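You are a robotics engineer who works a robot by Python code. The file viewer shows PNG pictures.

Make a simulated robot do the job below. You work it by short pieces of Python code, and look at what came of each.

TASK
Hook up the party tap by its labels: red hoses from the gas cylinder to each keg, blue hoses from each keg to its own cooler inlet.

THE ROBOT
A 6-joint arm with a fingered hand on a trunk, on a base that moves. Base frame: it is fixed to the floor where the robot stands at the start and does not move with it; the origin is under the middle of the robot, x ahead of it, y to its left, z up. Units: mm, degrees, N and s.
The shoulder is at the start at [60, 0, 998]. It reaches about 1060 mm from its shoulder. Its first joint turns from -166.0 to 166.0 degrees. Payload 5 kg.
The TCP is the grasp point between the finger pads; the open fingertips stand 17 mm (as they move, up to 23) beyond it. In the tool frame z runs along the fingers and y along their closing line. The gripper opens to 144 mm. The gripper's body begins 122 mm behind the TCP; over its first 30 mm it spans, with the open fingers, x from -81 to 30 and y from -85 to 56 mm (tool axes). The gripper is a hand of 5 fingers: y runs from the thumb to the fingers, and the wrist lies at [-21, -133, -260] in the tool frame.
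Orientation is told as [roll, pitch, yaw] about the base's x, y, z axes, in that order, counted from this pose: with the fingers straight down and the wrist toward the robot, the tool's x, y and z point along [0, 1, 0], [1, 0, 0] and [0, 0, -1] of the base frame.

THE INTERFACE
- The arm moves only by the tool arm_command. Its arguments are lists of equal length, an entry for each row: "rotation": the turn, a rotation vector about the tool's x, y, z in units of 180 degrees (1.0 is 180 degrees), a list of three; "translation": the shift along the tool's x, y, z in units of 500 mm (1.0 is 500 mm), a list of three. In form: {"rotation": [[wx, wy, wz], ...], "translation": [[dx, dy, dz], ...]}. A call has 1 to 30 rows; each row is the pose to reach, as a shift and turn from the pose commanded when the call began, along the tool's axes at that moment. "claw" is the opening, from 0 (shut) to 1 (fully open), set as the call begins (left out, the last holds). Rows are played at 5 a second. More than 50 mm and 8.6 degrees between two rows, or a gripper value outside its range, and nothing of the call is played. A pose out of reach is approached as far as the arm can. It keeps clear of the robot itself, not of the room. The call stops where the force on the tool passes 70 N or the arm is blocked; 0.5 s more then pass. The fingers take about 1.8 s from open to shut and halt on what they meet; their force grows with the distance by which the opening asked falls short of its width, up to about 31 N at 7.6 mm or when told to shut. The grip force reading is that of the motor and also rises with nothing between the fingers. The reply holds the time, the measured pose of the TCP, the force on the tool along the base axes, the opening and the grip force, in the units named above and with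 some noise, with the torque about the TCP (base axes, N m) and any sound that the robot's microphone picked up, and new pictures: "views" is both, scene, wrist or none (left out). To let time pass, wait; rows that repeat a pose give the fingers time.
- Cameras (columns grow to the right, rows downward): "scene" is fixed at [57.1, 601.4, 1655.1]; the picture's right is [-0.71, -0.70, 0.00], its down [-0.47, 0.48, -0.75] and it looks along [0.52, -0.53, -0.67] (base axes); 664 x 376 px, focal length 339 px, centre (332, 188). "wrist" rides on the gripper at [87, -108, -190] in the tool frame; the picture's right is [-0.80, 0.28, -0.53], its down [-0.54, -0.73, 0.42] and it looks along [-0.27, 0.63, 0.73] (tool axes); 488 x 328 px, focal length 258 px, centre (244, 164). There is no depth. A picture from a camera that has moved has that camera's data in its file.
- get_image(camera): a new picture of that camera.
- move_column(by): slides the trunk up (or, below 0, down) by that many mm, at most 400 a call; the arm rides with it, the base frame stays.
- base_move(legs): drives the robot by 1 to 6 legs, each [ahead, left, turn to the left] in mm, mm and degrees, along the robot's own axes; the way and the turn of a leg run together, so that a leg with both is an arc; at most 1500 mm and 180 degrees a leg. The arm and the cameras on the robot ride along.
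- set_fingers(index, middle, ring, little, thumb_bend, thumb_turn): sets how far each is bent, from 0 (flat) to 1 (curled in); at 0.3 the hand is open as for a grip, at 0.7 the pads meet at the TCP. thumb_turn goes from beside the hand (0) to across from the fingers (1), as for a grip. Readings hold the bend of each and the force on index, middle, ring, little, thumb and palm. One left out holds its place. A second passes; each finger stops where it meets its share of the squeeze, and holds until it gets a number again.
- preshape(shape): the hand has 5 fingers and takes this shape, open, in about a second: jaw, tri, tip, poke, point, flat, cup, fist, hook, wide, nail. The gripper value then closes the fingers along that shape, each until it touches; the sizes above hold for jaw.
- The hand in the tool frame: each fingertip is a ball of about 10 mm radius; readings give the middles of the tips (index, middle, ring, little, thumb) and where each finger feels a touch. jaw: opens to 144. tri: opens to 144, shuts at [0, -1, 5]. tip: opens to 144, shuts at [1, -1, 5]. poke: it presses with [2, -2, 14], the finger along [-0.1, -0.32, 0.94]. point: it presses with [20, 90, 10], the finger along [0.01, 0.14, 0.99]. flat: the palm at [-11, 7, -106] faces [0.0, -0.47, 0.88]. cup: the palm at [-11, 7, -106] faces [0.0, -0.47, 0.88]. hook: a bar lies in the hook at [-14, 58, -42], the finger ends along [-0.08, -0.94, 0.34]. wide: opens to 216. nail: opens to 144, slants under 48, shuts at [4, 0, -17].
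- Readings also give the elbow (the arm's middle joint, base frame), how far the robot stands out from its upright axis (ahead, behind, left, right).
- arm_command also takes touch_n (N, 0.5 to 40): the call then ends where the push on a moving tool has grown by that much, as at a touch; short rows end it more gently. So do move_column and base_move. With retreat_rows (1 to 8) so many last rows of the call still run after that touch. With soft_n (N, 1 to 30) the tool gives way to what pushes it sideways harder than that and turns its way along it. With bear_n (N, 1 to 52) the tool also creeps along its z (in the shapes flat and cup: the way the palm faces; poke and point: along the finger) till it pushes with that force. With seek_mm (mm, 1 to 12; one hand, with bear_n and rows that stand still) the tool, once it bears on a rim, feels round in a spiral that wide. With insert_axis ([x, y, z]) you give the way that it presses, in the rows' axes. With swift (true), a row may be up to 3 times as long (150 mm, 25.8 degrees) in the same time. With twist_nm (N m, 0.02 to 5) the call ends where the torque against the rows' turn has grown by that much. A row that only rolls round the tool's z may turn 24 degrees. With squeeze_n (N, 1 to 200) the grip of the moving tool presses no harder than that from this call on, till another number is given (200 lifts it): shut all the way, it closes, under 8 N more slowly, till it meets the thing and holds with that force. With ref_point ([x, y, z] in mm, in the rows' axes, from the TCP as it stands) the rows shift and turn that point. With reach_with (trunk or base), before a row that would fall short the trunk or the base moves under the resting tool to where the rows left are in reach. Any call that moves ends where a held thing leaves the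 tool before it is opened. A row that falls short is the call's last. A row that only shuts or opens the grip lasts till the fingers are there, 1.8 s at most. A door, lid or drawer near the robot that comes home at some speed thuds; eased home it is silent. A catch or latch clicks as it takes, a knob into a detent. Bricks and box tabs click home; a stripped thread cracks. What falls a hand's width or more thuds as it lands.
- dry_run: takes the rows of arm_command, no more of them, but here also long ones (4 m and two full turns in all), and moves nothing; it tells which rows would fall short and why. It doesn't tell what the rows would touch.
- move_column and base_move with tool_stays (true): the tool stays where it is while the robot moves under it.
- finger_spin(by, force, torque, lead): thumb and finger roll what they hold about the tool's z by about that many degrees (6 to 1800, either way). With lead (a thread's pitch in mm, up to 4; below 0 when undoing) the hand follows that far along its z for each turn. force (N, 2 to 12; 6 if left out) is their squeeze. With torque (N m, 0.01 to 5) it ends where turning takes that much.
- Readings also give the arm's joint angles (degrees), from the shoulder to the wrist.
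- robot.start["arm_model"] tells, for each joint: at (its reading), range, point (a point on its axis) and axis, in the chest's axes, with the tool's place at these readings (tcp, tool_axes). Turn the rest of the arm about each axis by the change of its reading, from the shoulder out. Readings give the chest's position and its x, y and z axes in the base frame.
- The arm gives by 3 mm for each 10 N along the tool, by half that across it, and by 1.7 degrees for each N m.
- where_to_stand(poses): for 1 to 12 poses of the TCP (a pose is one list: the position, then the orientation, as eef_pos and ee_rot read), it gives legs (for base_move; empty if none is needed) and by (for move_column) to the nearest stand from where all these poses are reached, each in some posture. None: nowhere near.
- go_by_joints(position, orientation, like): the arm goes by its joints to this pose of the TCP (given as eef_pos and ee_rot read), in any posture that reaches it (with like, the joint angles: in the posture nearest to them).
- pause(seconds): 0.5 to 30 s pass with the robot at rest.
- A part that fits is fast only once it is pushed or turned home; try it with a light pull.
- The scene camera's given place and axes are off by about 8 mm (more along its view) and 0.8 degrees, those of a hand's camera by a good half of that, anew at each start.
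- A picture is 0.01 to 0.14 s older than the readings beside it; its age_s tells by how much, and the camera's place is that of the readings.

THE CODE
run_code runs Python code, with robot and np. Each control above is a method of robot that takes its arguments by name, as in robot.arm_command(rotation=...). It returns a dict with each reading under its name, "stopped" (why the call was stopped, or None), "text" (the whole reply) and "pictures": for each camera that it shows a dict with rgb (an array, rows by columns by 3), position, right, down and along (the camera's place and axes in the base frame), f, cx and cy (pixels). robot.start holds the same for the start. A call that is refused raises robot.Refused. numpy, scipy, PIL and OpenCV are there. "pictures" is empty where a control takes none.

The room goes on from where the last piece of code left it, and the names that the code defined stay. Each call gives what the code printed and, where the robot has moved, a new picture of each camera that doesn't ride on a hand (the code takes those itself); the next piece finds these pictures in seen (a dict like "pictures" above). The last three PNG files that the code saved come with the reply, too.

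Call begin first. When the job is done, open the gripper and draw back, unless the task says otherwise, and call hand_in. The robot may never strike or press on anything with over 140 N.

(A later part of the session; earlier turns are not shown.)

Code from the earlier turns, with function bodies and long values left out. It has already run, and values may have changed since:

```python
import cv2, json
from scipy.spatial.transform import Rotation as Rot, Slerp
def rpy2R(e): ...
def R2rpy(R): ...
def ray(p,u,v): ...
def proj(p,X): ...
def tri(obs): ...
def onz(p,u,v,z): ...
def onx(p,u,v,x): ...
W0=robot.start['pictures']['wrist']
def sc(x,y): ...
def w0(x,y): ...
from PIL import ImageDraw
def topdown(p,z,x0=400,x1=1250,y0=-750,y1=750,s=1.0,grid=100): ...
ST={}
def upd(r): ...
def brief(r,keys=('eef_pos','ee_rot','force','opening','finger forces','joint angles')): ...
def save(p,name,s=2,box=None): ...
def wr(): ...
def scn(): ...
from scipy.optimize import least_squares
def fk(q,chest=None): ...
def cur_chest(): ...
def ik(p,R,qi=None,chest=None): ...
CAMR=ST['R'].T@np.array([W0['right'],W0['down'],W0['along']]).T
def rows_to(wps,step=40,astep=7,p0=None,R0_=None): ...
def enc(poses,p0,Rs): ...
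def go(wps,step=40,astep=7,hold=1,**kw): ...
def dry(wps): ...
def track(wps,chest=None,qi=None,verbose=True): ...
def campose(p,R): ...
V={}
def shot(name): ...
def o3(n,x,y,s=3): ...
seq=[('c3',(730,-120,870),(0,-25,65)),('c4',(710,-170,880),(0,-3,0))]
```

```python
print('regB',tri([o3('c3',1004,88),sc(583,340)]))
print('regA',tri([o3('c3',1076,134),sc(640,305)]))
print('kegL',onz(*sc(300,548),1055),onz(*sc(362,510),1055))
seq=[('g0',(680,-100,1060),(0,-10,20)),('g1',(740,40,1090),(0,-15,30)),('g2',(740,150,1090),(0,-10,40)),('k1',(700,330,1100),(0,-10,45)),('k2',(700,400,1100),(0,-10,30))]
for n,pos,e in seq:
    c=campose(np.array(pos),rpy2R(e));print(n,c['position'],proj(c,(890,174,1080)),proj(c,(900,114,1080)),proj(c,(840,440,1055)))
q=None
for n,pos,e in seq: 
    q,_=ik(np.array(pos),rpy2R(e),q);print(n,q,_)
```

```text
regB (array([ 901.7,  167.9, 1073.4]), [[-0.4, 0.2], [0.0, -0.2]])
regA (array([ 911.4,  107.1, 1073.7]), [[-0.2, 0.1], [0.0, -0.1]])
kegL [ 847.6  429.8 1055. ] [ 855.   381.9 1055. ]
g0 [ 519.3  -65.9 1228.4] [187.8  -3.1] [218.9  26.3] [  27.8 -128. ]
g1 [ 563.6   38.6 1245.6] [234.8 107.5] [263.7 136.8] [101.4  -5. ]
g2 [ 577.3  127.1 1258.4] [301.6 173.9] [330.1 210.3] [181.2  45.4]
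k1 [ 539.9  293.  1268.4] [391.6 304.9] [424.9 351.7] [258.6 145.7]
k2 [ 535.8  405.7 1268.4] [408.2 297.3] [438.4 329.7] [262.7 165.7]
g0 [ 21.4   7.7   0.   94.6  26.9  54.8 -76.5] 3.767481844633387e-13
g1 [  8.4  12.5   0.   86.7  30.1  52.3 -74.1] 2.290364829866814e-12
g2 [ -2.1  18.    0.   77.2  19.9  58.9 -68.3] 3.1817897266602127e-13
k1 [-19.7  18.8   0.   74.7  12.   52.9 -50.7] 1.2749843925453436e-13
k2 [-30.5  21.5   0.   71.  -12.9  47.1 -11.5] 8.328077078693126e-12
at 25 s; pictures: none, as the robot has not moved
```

```python
seq=[('g0',(660,-120,1030),(0,-20,20)),('g1',(760,30,1090),(0,-15,25)),('g2',(780,130,1080),(0,-15,10)),('k1',(700,300,1090),(0,-15,35)),('k2',(710,390,1090),(0,-20,20))]
for n,pos,e in seq:
    c=campose(np.array(pos),rpy2R(e));print(n,c['position'],proj(c,(901,168,1074)),proj(c,(911,107,1074)),proj(c,(850,430,1055)),proj(c,(855,380,1055)))
track([(np.array(pos),rpy2R(e)) for n,pos,e in seq])
for n,pos,e in seq[:3]:
    r=go([(np.array(pos),rpy2R(e))],hold=3);brief(r);shot(n)
save(V['g0'],'a.png',3);save(V['g1'],'b.png',3);save(V['g2'],'c.png',3)
```

```text
g0 [ 473.8  -95.2 1171.6] [185.4  10.9] [214.2  36.3] [ 42.6 -96.8] [ 67.9 -74.2]
g1 [ 584.1   44.  1245.6] [217.4 103.3] [248.9 133.1] [ 67.7 -17.6] [92.9  7.6]
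g2 [ 613.7  189.  1235.6] [243.  140.2] [279.9 166.7] [23.3  6.4] [68.8 40.1]
k1 [ 524.4  283.2 1245.6] [369.1 253.2] [400.3 287.6] [236.4 126.8] [257.  151.3]
k2 [ 523.8  414.8 1231.6] [383.9 263.2] [411.9 286.5] [242.4 163.7] [268.5 186.5]
end q [-33.1  15.7   0.   85.1 -33.9  29.2  24. ] worst err 0.0 jump 34
stopped: None | eef_pos=[660.1, -120.3, 1031.6] ee_rot=[-0.2, -20.1, 20.0] force=[0.1, 0.5, 0.1] opening=18.9 finger forces=[0.1, 0.0, 0.0, 0.0, 0.0, 0.0] joint angles=[27.6, 3.7, 0.0, 108.3, 51.7, 50.1, -101.2]
stopped: None | eef_pos=[761.7, 29.7, 1088.4] ee_rot=[0.0, -14.9, 24.7] force=[-0.6, 0.2, 0.4] opening=18.9 finger forces=[0.0, 0.1, 0.0, 0.1, 0.0, 0.0] joint angles=[7.7, 14.1, 0.0, 84.7, 27.3, 48.1, -66.1]
stopped: None | eef_pos=[778.9, 131.7, 1080.0] ee_rot=[0.0, -14.9, 10.3] force=[0.6, -0.3, -0.2] opening=18.9 finger forces=[0.0, 0.0, 0.0, 0.0, 0.1, 0.1] joint angles=[-8.0, 14.0, 0.0, 86.1, -4.3, 32.5, -13.2]
at 31 s; pictures: scene, a.png, b.png, c.png
```

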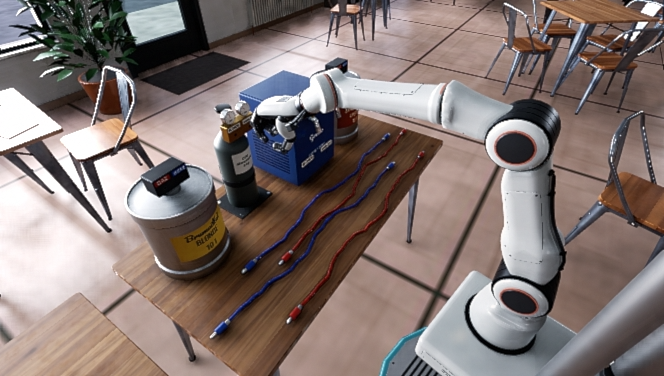

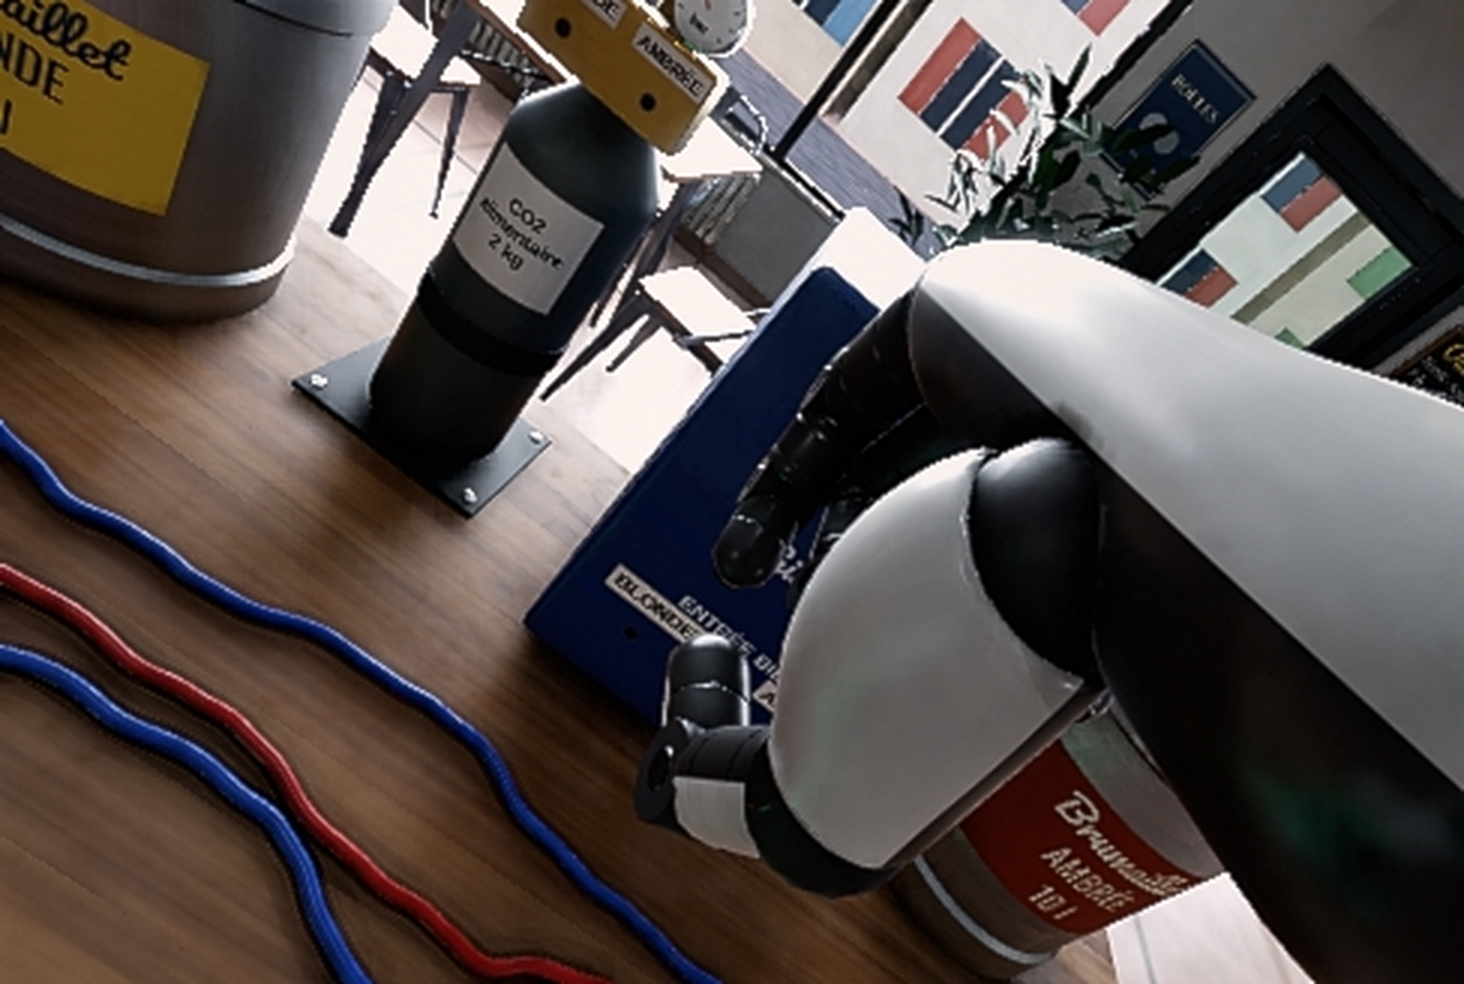

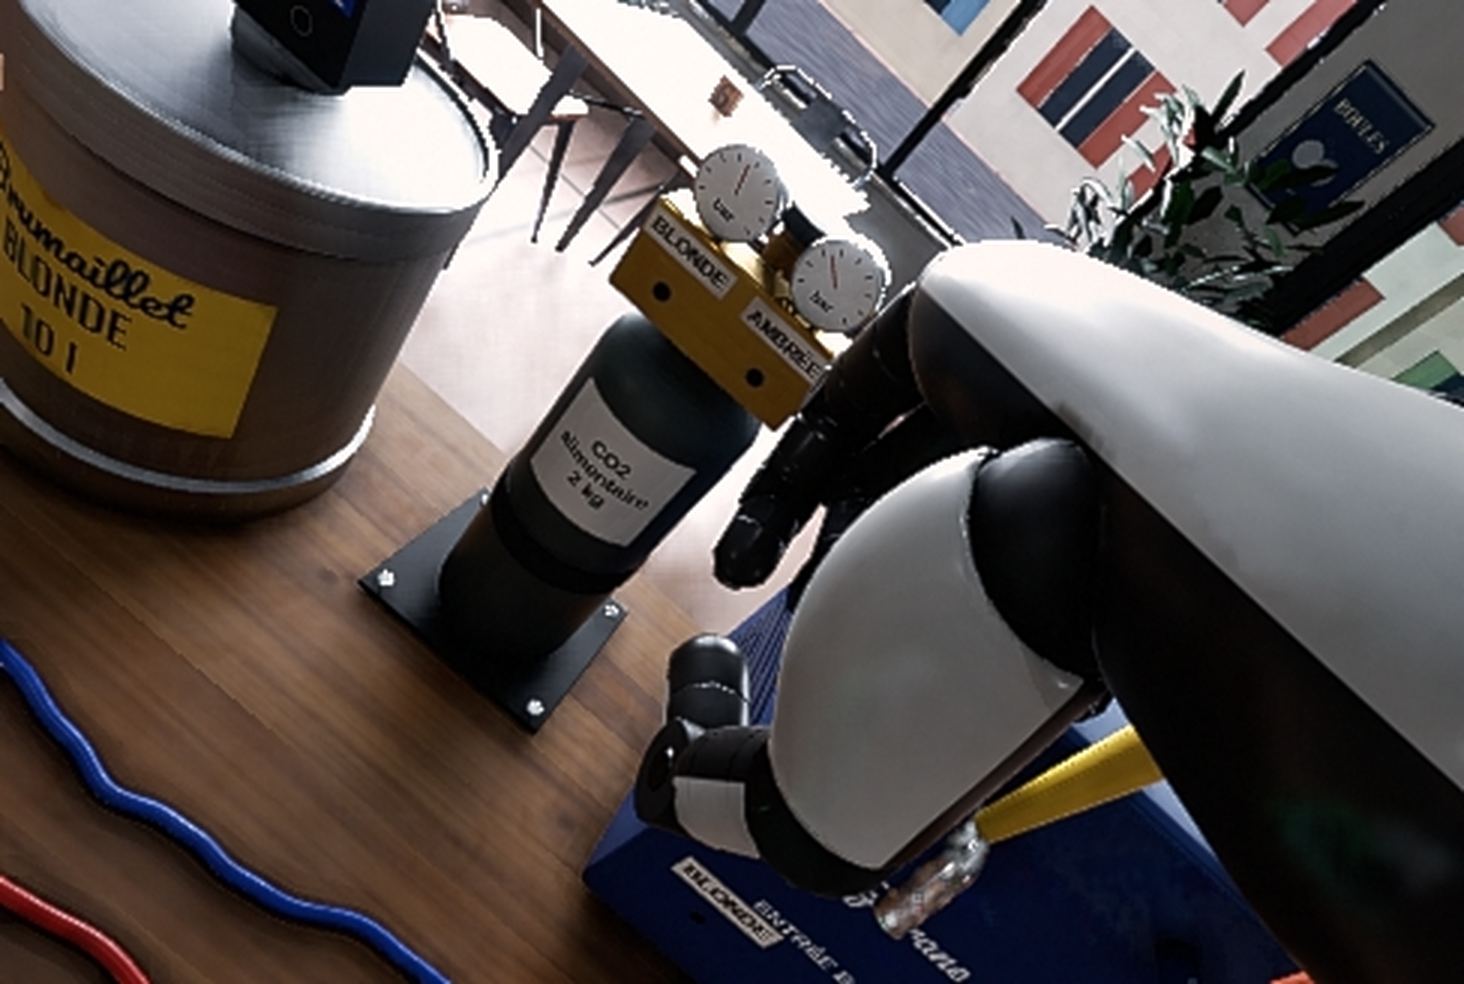

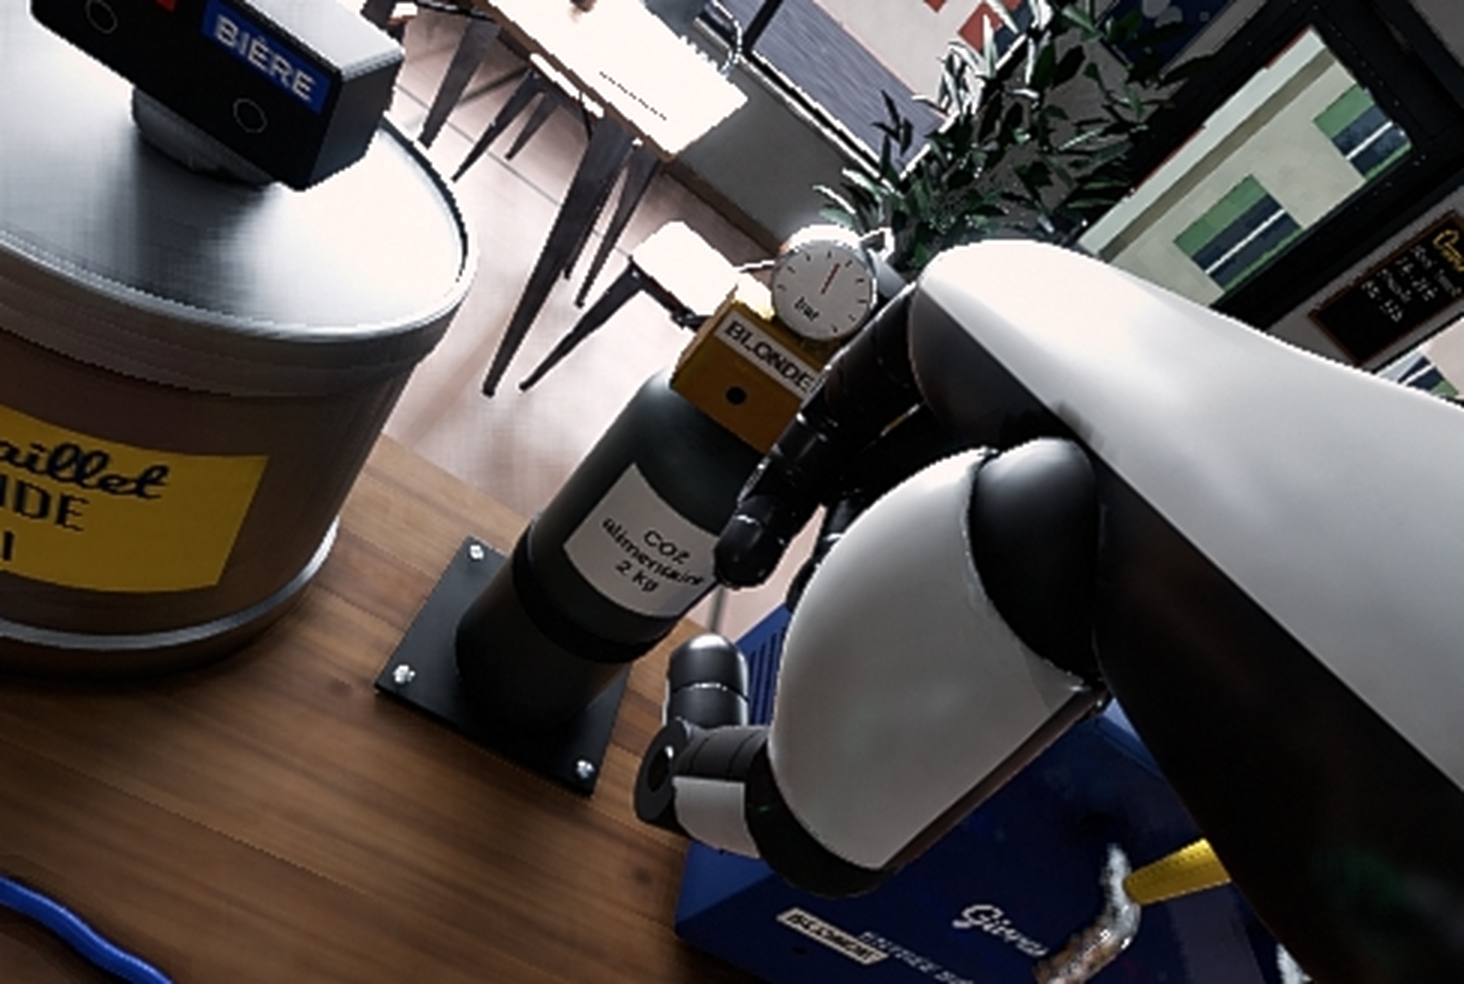

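```python
seq=[('k1',(720,290,1090),(0,-15,35)),('k2',(730,340,1085),(0,-15,25))]
for n,pos,e in seq:
    r=go([(np.array(pos),rpy2R(e))],hold=3);brief(r);shot(n)
save(V['k1'],'a.png',3);save(V['k2'],'b.png',3)
```

```text
stopped: None | eef_pos=[719.0, 290.1, 1091.2] ee_rot=[-0.1, -15.1, 35.2] force=[-0.3, -0.1, -0.2] opening=18.9 finger forces=[0.1, 0.1, 0.0, 0.0, 0.0, 0.1] joint angles=[-17.2, 13.8, 0.0, 84.9, 16.1, 38.6, -43.5]
stopped: None | eef_pos=[730.9, 337.1, 1084.2] ee_rot=[-0.1, -15.2, 24.8] force=[0.1, -0.1, -0.1] opening=18.9 finger forces=[0.0, 0.0, 0.0, 0.1, 0.0, 0.0] joint angles=[-25.1, 17.0, 0.0, 81.6, -9.3, 33.8, -7.8]
at 35 s; pictures: scene, a.png, b.png
```

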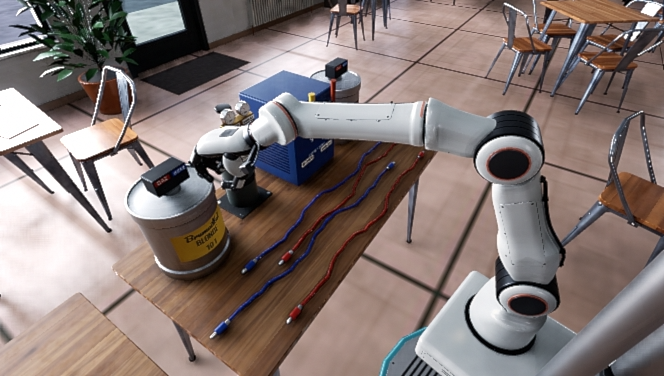

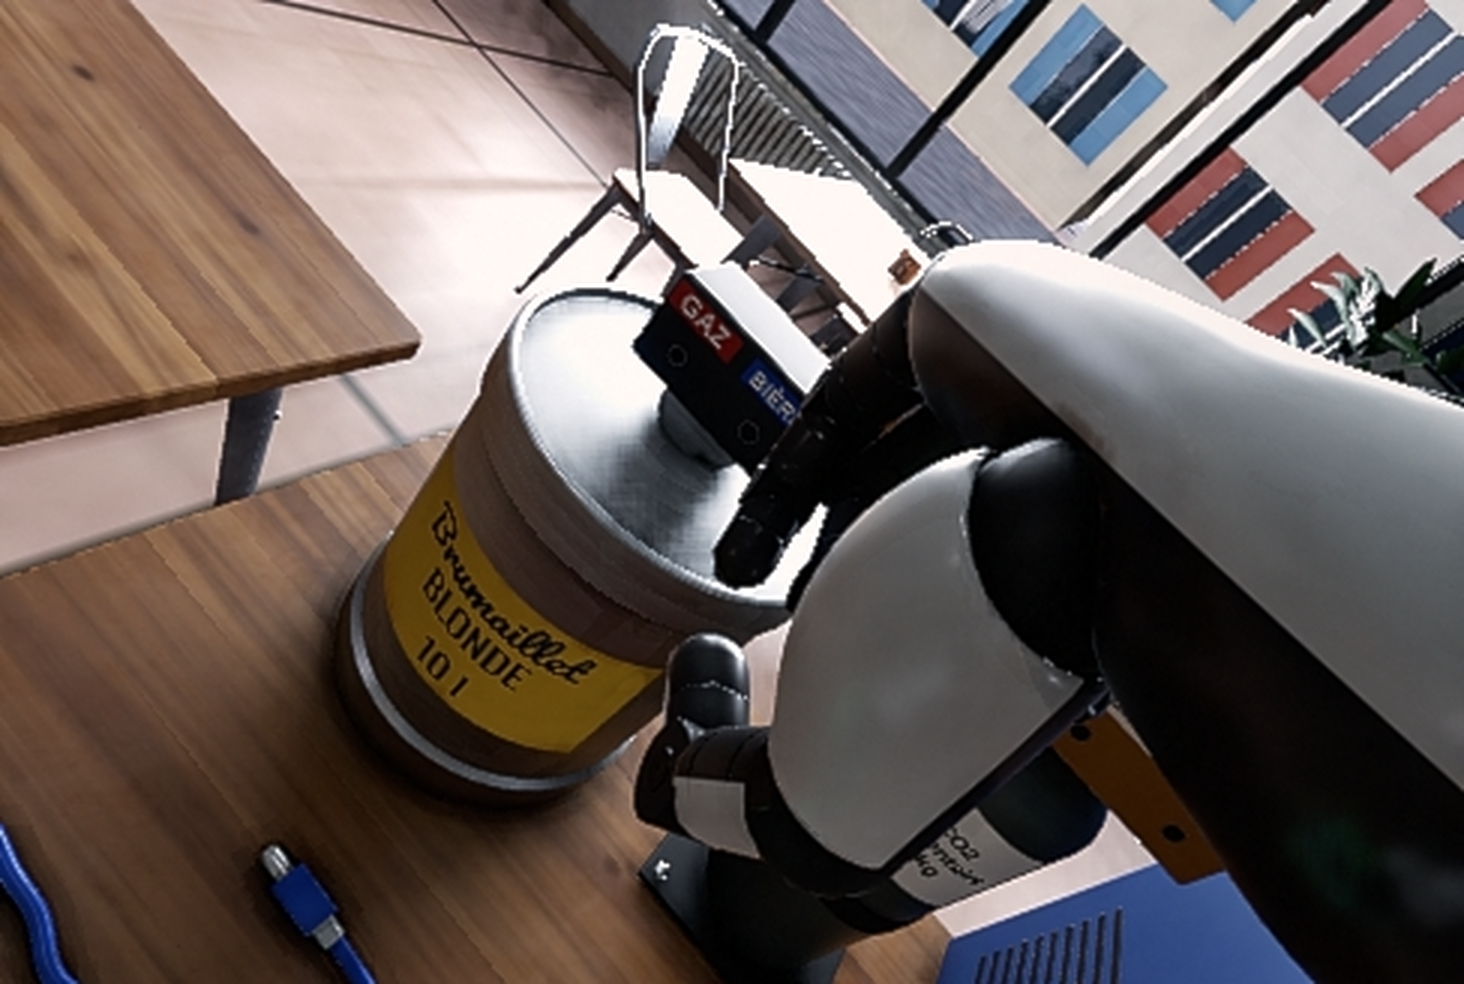

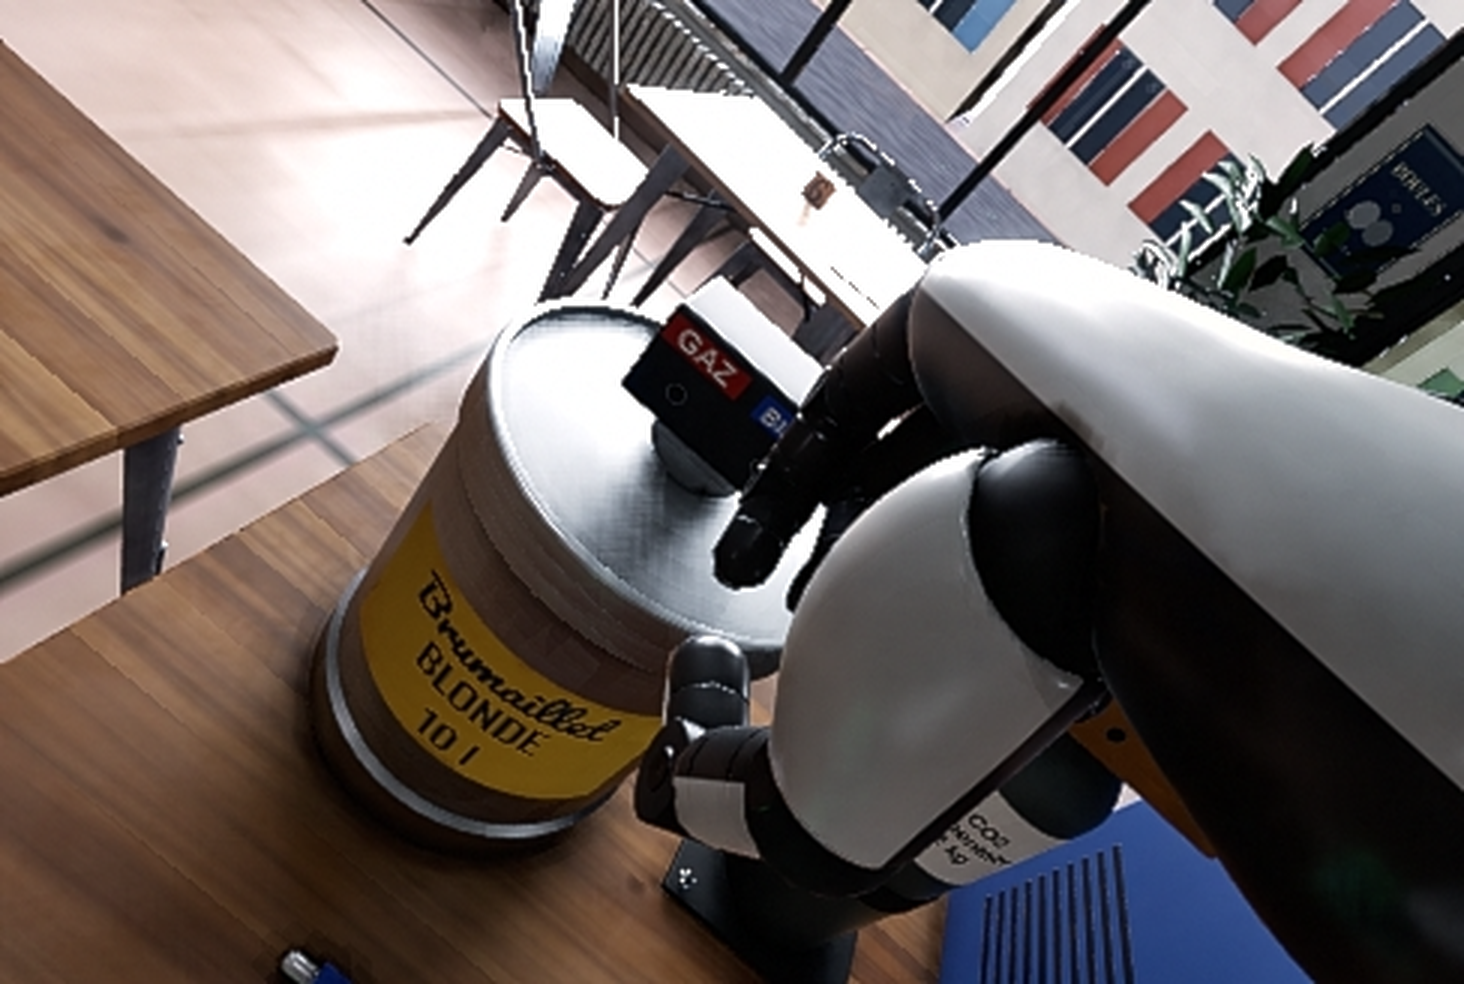

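```python
r=upd(robot.preshape(shape='tip'))
seq=[('p0',(640,260,950),(0,0,10)),('p1',(650,240,815),(0,0,10)),('p2',(640,300,815),(15,0,10))]
track([(np.array(pos),rpy2R(e)) for n,pos,e in seq])
for n,pos,e in seq[:2]:
    r=go([(np.array(pos),rpy2R(e))],hold=3,claw=0.35);brief(r);shot(n)
save(V['p0'],'a.png',3);save(V['p1'],'b.png',3)
```

```text
end q [-22.2  22.4   0.  110.3  26.2  10.4 -12.3] worst err 0.0 jump 38
stopped: None | eef_pos=[640.3, 261.4, 950.3] ee_rot=[0.2, 0.2, 10.2] force=[-0.1, 0.3, -0.2] opening=48.4 finger forces=[0.1, 0.0, 0.1, 0.0, 0.1, 0.0] joint angles=[-25.5, 11.3, 0.0, 101.8, -26.6, 37.3, 17.3]
stopped: None | eef_pos=[650.5, 239.5, 815.3] ee_rot=[-0.1, 0.1, 9.7] force=[1.3, 0.7, -1.3] opening=48.6 finger forces=[0.0, 0.0, 0.0, 0.0, 0.1, 0.0] joint angles=[-23.0, 21.2, 0.0, 109.4, -36.2, 17.6, 37.0]
at 40 s; pictures: scene, a.png, b.png
```

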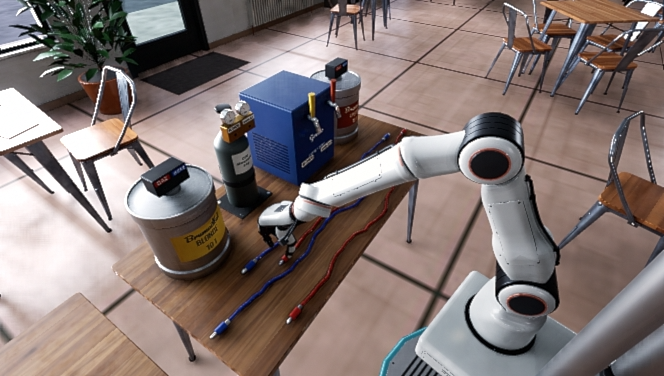

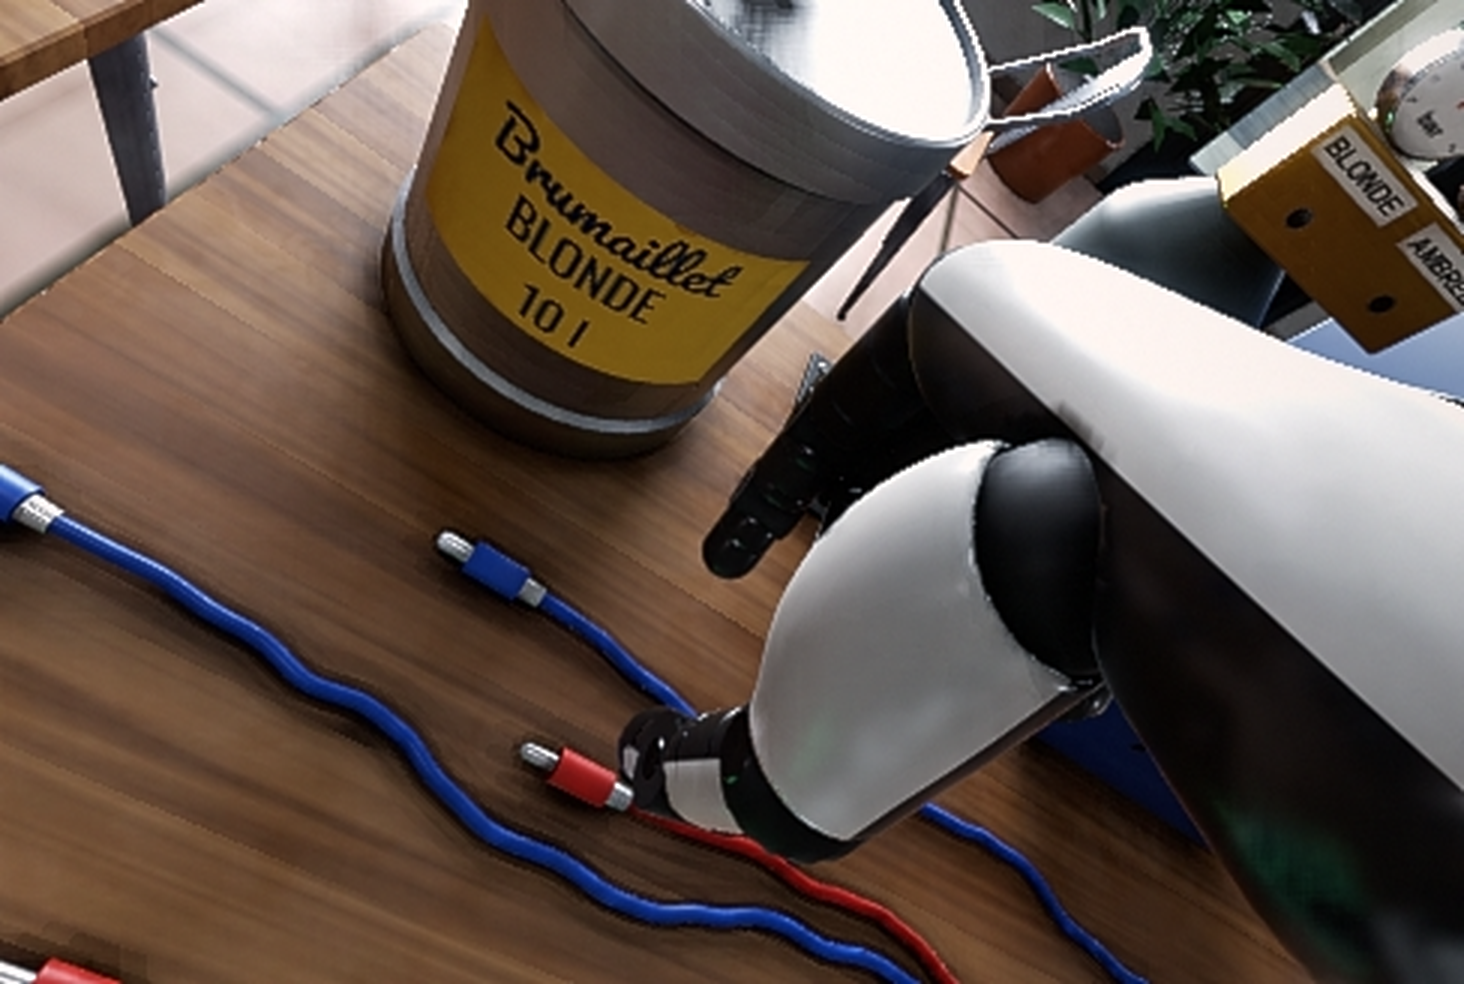

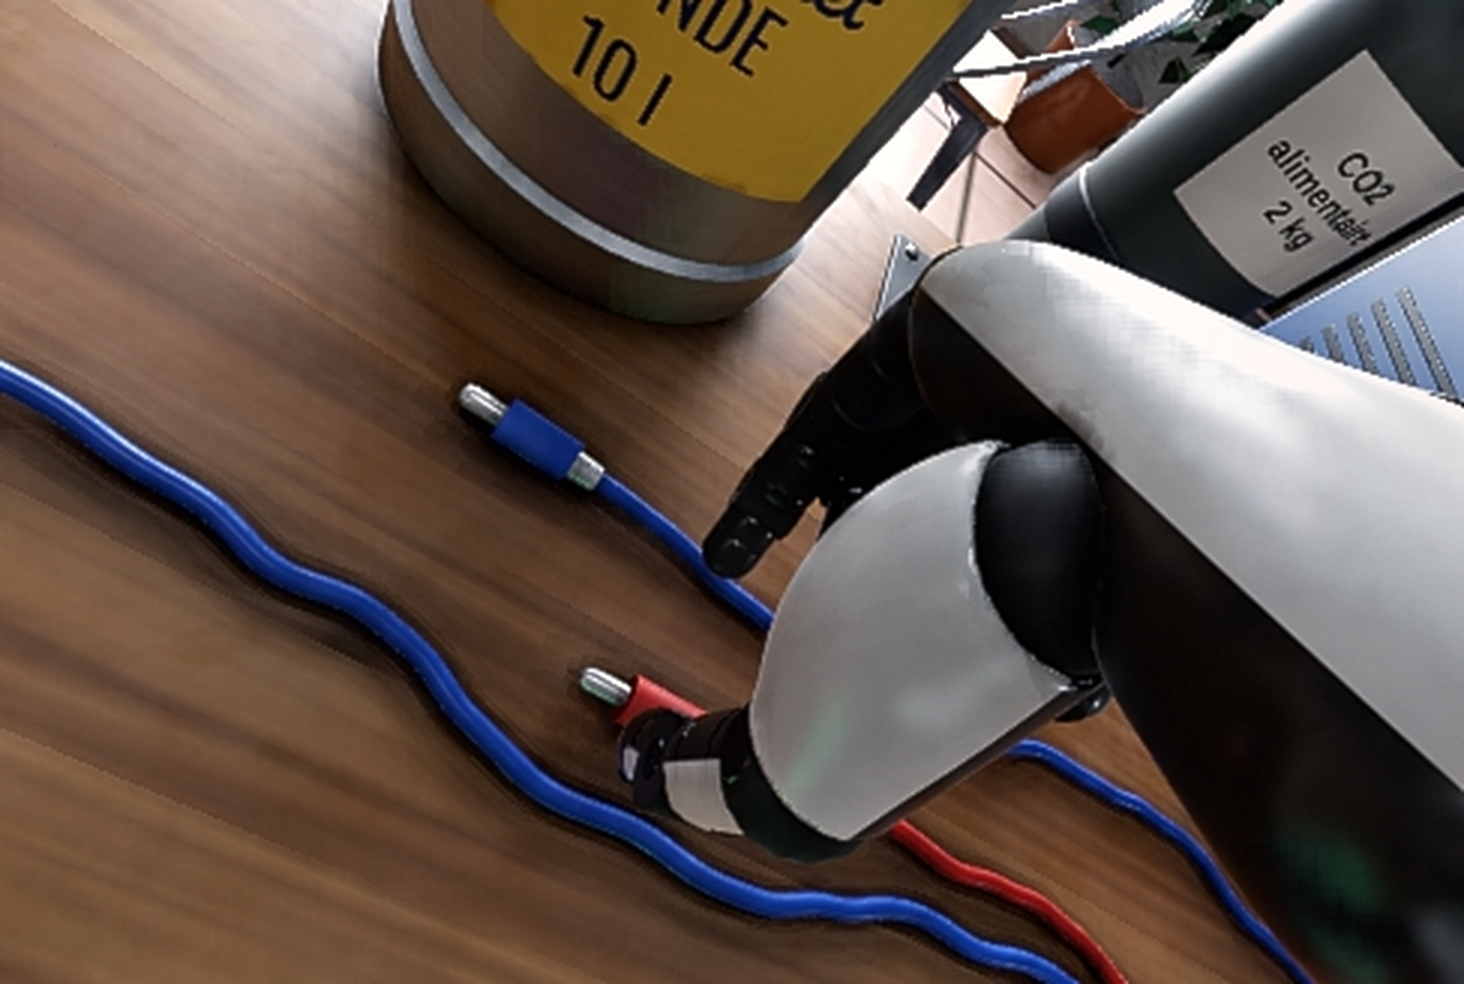

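```python
topdown(V['p1'],760,x0=590,x1=730,y0=200,y1=390,s=7,grid=10).save('a.png')
# bundle adjustment with picked points
OBS={
'cB':[('c1',460,352),('c2',640,432),('c4',630,313),('g0',631,633),('g1',697,917),('g2',799,950),('p0',1137,747)],
'rB':[('c3',1004,88),('g0',563,27),('g1',661,291),('g2',735,396),('k1',1081,732),('k2',1117,735),('p0',1298,218)],
'rA':[('c3',1076,134),('g0',647,102),('g1',754,377),('k1',1173,833),('p0',1381,304)],
'kLG':[('g2',100,15),('k1',677,355),('k2',677,394)],
'kLB':[('g1',302,20),('g2',250,115),('k1',748,432)],
'b1':[('c1',230,217),('c2',487,319),('c4',350,141),('g0',469,496),('g1',535,707),('g2',583,768)],
'b2':[('c2',348,181),('g0',319,381),('g1',386,578),('g2',403,674),('k1',661,868),('k2',687,878)],
'b3':[('c1',334,177),('c4',429,39),('g0',536,437),('g1',611,610)],
'tblc':[('k1',420,337),('k2',338,343)],
'chair':[('g1',535,243),('g2',488,393)],
}
for k,o in OBS.items(): print(k,tri([o3(*x) for x in o]))
```

```text
cB (array([895.3, -93.5, 809. ]), [[-0.1, -0.2], [0.5, 1.1], [-0.9, -0.8], [0.3, -0.1], [-0.3, -0.3], [-0.3, 0.3], [0.6, 0.4]])
rB (array([ 912.8,  176.2, 1076. ]), [[1.4, 1.1], [-0.4, -0.7], [-1.2, -0.9], [-0.3, -0.5], [-0.3, 0.3], [-0.6, 0.9], [1.6, -0.0]])
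rA (array([ 923.6,  115.7, 1075.9]), [[1.0, 1.3], [-0.4, -0.9], [-1.4, -0.7], [-0.1, 0.6], [1.2, 0.4]])
kLG (array([ 858.9,  436.8, 1054.7]), [[-0.0, -1.7], [0.4, 0.9], [-0.8, 0.2]])
kLB (array([ 872.4,  385.9, 1052.8]), [[0.2, 0.3], [-0.5, -1.0], [-0.1, 0.5]])
b1 (array([946.5,  76. , 749.1]), [[0.0, -0.4], [0.2, 1.0], [-1.2, -1.2], [0.5, -0.0], [-0.4, -0.1], [0.2, 0.6]])
b2 (array([920.3, 218.6, 749.2]), [[0.6, 0.7], [0.2, -0.5], [-0.5, -0.5], [-0.9, -0.3], [1.1, 1.0], [-0.6, 0.5]])
b3 (array([1073.6,  100.4,  744.8]), [[0.7, -0.2], [-0.9, -0.1], [0.2, 0.3], [-0.2, -0.0]])
tblc (array([984.4, 723.1, 767.9]), [[0.1, -0.0], [-0.1, 0.0]])
chair (array([ 893.7,  249.5, 1030.1]), [[-13.7, 4.0], [15.1, -7.3]])
at 40 s; pictures: a.png
```

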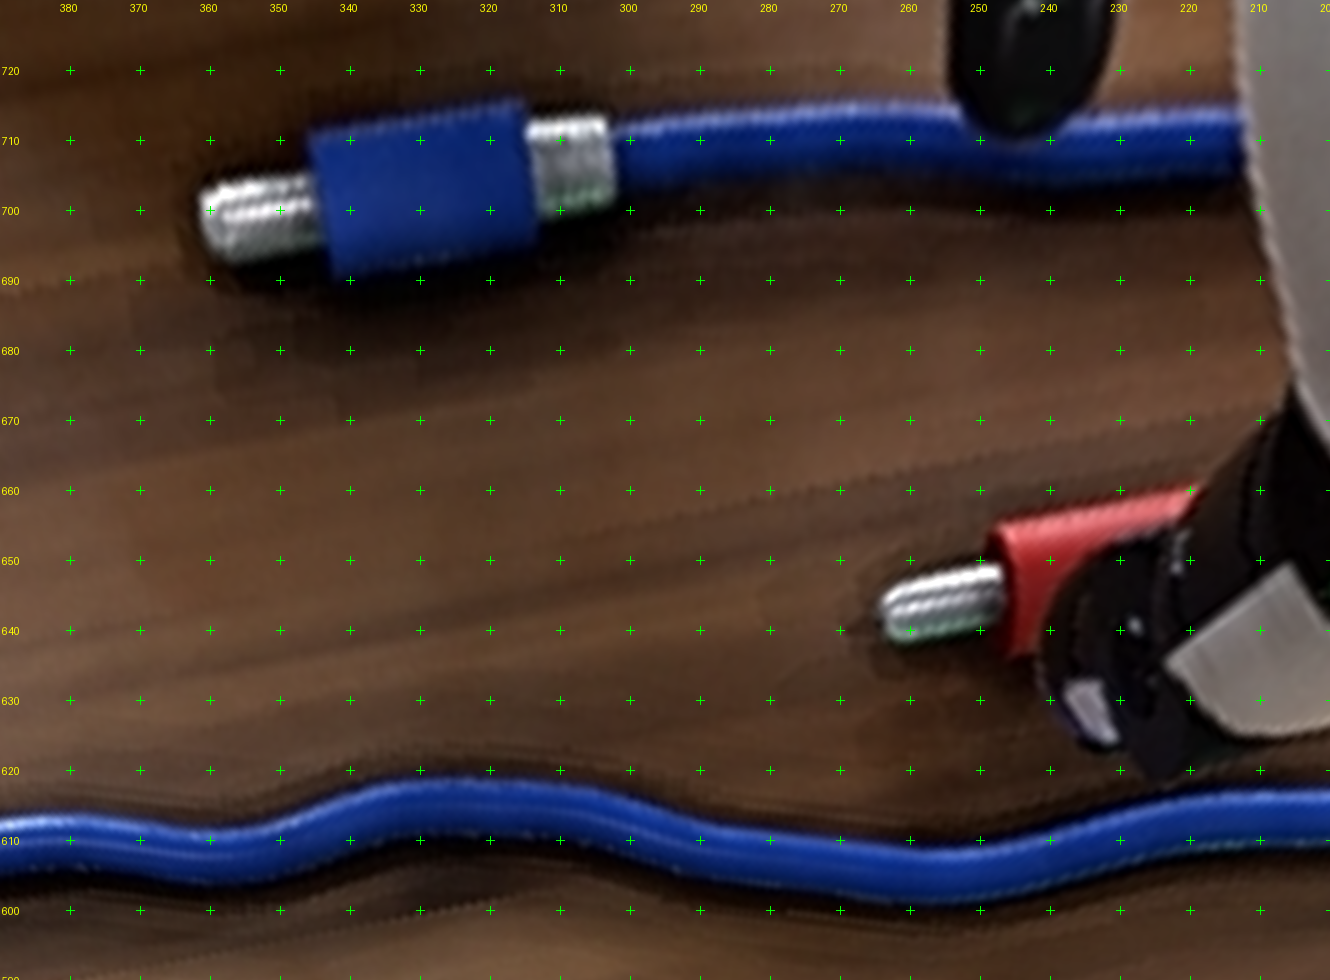

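```python
del OBS['chair'],OBS['tblc']
# hand mask from common pixels
names=['c1','c2','c3','c4','g0','g1','g2','k1','k2','p0','p1']
mask=np.ones((328*3,488*3),np.uint8)*255
poly=np.array([(690,600),(690,520),(800,370),(915,235),(1030,225),(1200,295),(1464,385),(1464,984),(1290,984),(1110,740),(880,910),(750,880),(600,820),(605,700),(660,620)])
cv2.fillPoly(mask,[poly],0)
sift=cv2.SIFT_create(contrastThreshold=0.02)
KP={}
for n in names:
    g=cv2.cvtColor(cv2.resize(V[n]['rgb'],None,fx=3,fy=3,interpolation=cv2.INTER_CUBIC),cv2.COLOR_RGB2GRAY)
    k,d=sift.detectAndCompute(g,mask);KP[n]=(np.array([(x.pt[0]+.25,x.pt[1]+.25) for x in k])/3,d)
bf=cv2.BFMatcher()
par={}
def find(a):
    while par.setdefault(a,a)!=a: a=par[a]
    return a
for i,a in enumerate(names):
    for b in names[i+1:]:
        for m,m2 in bf.knnMatch(KP[a][1],KP[b][1],k=2):
            if m.distance<0.7*m2.distance:
                X,e=tri([(V[a],*KP[a][0][m.queryIdx]),(V[b],*KP[b][0][m.trainIdx])])
                if np.abs(e).max()<2.5 and (X-V[a]['position'])@V[a]['along']>100: par[find((a,m.queryIdx))]=find((b,m.trainIdx))
tr={}
for k in list(par): tr.setdefault(find(k),[]).append(k)
TR=[[(n,*KP[n][0][i]) for n,i in t] for t in tr.values() if len(t)==len({n for n,i in t})]
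print(len(TR),sum(len(t)>2 for t in TR))
MAN=[[(n,x/3,y/3) for n,x,y in o] for o in OBS.values()]
# rig-consistency: camera data relative to tool reading
for n in names:
    p=V[n];C=np.array([p['right'],p['down'],p['along']]).T
    print(n,p['tR'].T@(p['position']-p['tp']),np.round(np.degrees(Rot.from_matrix(CAMR.T@p['tR'].T@C).as_rotvec()),2))
```

```text
1011 180
Traceback (most recent call last):
  File "code16", line 32, in <module>
    print(n,p['tR'].T@(p['position']-p['tp']),np.round(np.degrees(Rot.from_matrix(CAMR.T@p['tR'].T@C).as_rotvec()),2))
            ~^^^^^^
KeyError: 'tR'
at 40 s; pictures: none, as the robot has not moved
```

```python
for n in names[1:]:
    p=V[n];C=np.array([p['right'],p['down'],p['along']]).T
    print(n,p['tR'].T@(p['position']-p['tp']),np.round(np.degrees(Rot.from_matrix(CAMR.T@p['tR'].T@C).as_rotvec()),2))
from scipy.sparse import lil_matrix
def bundle(tracks,names,wts,fitk=True,sp=0.6,sa=0.15,x0=None,lock=False):
    ni={n:i for i,n in enumerate(names)};nv=len(names)
    P0=np.array([V[n]['position'] for n in names],float);C0=np.array([np.array([V[n]['right'],V[n]['down'],V[n]['along']]).T for n in names])
    X0=np.array([tri([(V[n],u,v) for n,u,v in t])[0] for t in tracks])
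    ov=np.array([ni[n] for t in tracks for n,u,v in t]);op=np.array([j for j,t in enumerate(tracks) for _ in t]);uv=np.array([(u,v) for t in tracks for n,u,v in t]);w=np.array([wts[j] for j in op])
    g0=np.zeros(8) if x0 is None else x0
    def f(x):
        g=x[:8];dv=x[8:8+6*nv].reshape(nv,6);X=x[8+6*nv:].reshape(-1,3)
        C=C0@Rot.from_rotvec(np.radians(dv[:,3:])).as_matrix()
        P=P0+dv[:,:3]+C@g[:3]
        C=C@Rot.from_rotvec(np.radians(g[3:6])).as_matrix()
        d=np.einsum('nij,ni->nj',C[ov],X[op]-P[ov]);xy=d[:,:2]/d[:,2:]
        xy=xy*(1+g[6]*0.01*(xy**2).sum(1,keepdims=True))
        e=(xy*258.3*(1+g[7]*.01)+[244,164]-uv)*w[:,None]
        sg=np.array([5,5,5,.5,.5,.5,5 if fitk else 1e-3,1 if fitk else 1e-3]) if not lock else np.full(8,1e-3)
        return np.r_[e.ravel(),(g-g0*lock)/sg,(dv/[sp,sp,sp,sa,sa,sa]).ravel()]
    x=np.r_[g0,np.zeros(6*nv),X0.ravel()]
    S=lil_matrix((2*len(ov)+8+6*nv,len(x)),dtype=int)
    for k in range(len(ov)):
        S[2*k:2*k+2,:8]=1;S[2*k:2*k+2,8+6*ov[k]:14+6*ov[k]]=1;j=8+6*nv+3*op[k];S[2*k:2*k+2,j:j+3]=1
    for k in range(8+6*nv): S[2*len(ov)+k,k]=1
    s=least_squares(f,x,jac_sparsity=S,loss='soft_l1',x_scale='jac',max_nfev=100,tr_options=dict(atol=1e-10,btol=1e-10))
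    e=s.fun[:2*len(ov)].reshape(-1,2)/w[:,None]
    return s.x[:8],s.x[8:8+6*nv].reshape(nv,6),s.x[8+6*nv:].reshape(-1,3),e,op
T3=[t for t in TR if len(t)>2 and np.linalg.norm(tri([(V[n],u,v) for n,u,v in t])[0]-[700,0,900])<6000]
import time;t=time.time()
for fk_ in (True,False):
    g,dv,X,e,op=bundle(MAN+T3,names,[3]*len(MAN)+[2]*len(T3),fitk=fk_)
    print(np.round(g*100),np.median(np.abs(e)),time.time()-t);print(dict(zip(OBS,np.round(X,1).tolist())))
    print(np.round(dv*10))
```

```text
c2 [  86.1 -108.  -191.1] [ 0.  -0.1 -0.1]
c3 [  88.2 -109.  -187.6] [ 0.1 -0.1  0.1]
c4 [  87.5 -108.5 -191. ] [ 0.   0.1 -0. ]
g0 [  88.6 -109.1 -189. ] [-0.1 -0.1 -0. ]
g1 [  87.6 -109.7 -190.7] [ 0.  -0.1 -0.1]
g2 [  87.8 -110.1 -189.8] [ 0.1 -0.  -0.1]
k1 [  87.1 -107.9 -189. ] [-0.1  0.1 -0.1]
k2 [  87.5 -107.5 -190.5] [-0.  -0.1  0. ]
p0 [  88.2 -109.7 -189.4] [-0.1  0.1 -0.1]
p1 [  88.7 -109.8 -188.5] [ 0.2 -0.  -0.1]
[264. 489. -69. -36. -16.  18.  -9. -16.] 0.10558934892653227 16.395055294036865
{'cB': [890.8, -99.9, 805.8], 'rB': [913.0, 169.1, 1072.7], 'rA': [923.8, 108.4, 1072.9], 'kLG': [855.0, 429.5, 1053.7], 'kLB': [868.2, 378.2, 1052.5], 'b1': [943.9, 70.5, 744.4], 'b2': [917.7, 212.3, 744.4], 'b3': [1069.3, 94.5, 741.6]}
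[[ 1.  2. -2. -0.  0.  1.]
 [-0.  0. -4. -2. -1. -0.]
 [ 2. -2.  4.  1.  2. -0.]
 [ 2.  1. -3. -1. -1. -0.]
 [-6.  3.  6. -0.  1. -0.]
 [-1.  2. -1.  1. -0.  0.]
 [ 3. -5. 11.  0. -0.  0.]
 [ 4.  1.  0. -1. -0. -1.]
 [-2.  0. -6.  1. -0. -0.]
 [-2.  1.  1.  1.  0. -1.]
 [-1. -5. -1. -1.  0.  1.]]
[ 257.  488. -107.  -34.  -18.   18.   -0.   -0.] 0.10414643280113012 32.415610551834106
{'cB': [891.2, -99.5, 805.5], 'rB': [913.0, 169.3, 1072.6], 'rA': [923.9, 108.6, 1072.7], 'kLG': [855.2, 429.6, 1053.5], 'kLB': [868.3, 378.4, 1052.3], 'b1': [944.2, 70.8, 744.1], 'b2': [918.0, 212.5, 744.2], 'b3': [1069.7, 94.8, 741.3]}
[[ 1.  1. -1. -0.  0.  1.]
 [-0.  0. -5. -2. -1. -0.]
 [ 2. -2.  4.  1.  2. -0.]
 [ 3.  1. -3. -1. -1. -0.]
 [-7.  3.  6. -0.  1. -0.]
 [-2.  2. -1.  1. -0.  0.]
 [ 3. -6. 10.  0. -0.  0.]
 [ 5.  1.  0. -1. -0. -1.]
 [-2. -0. -6.  0.  0. -0.]
 [-2.  1.  1.  1.  1. -1.]
 [-1. -5. -1. -1.  0.  1.]]
at 40 s; pictures: none, as the robot has not moved
```

```python
G=g.copy()
def cal(p):
    C=np.array([p['right'],p['down'],p['along']]).T
    u,_,vt=np.linalg.svd(C);C=u@vt
    P=p['position']+C@G[:3];C=C@Rot.from_rotvec(np.radians(G[3:6])).as_matrix()
    q=dict(p);q.update(position=P,right=C[:,0],down=C[:,1],along=C[:,2]);return q
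u_,_,vt_=np.linalg.svd(CAMR);CAMR=u_@vt_
CAMP=np.array([87.6,-108.8,-189.7])
TC=cal(campose(np.zeros(3),np.eye(3)));TCraw=campose(np.zeros(3),np.eye(3))
print('cam in tool',TC['position'])
ft=np.array(ST['r']['fingertips']);print(ft)
s=8;box=(190,140,290,280)
im=save(V['p1'],'a.png',s,box);d=ImageDraw.Draw(im)
for c,col in((TC,(0,255,0)),(TCraw,(255,0,0))):
    for f_ in ft[[0,4]]:
        uv=(proj(c,f_)-box[:2])*s;rr=10*258.3/((f_-c['position'])@c['along'])*s
        d.ellipse([uv[0]-rr,uv[1]-rr,uv[0]+rr,uv[1]+rr],outline=col)
im.save('a.png')
def oc(n,x,y,s=3): return (cal(V[n]),x/s,y/s)
print('blue body centre',tri([oc('p0',496,570),oc('p1',537,440),oc('k1',301,898)]))
print('blue tip',tri([oc('p0',437,539),oc('p1',460,391),oc('k1',266,847),oc('k2',282,956)]))
print('cA',tri([oc('c1',664,486),(cal(W0),381/2,143/2)]))
```

```text
cam in tool [  83.2 -112.3 -189.8]
[[ -0.3  35.    5.5]
 [-12.   -6.1 -66.8]
 [-35.   -9.8 -77.6]
 [-50.9 -12.2 -88. ]
 [  0.3 -36.    3.9]]
blue body centre (array([708.2, 325.8, 746.7]), [[-0.7, -0.0], [0.2, -0.6], [0.3, 0.6]])
blue tip (array([704.7, 360.2, 741.5]), [[-0.2, -0.9], [-0.3, -0.1], [-0.3, 1.0], [0.3, 0.1]])
cA (array([ 893.1, -226.5,  818.7]), [[0.0, 0.0], [-0.0, -0.0]])
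at 40 s; pictures: a.png
```

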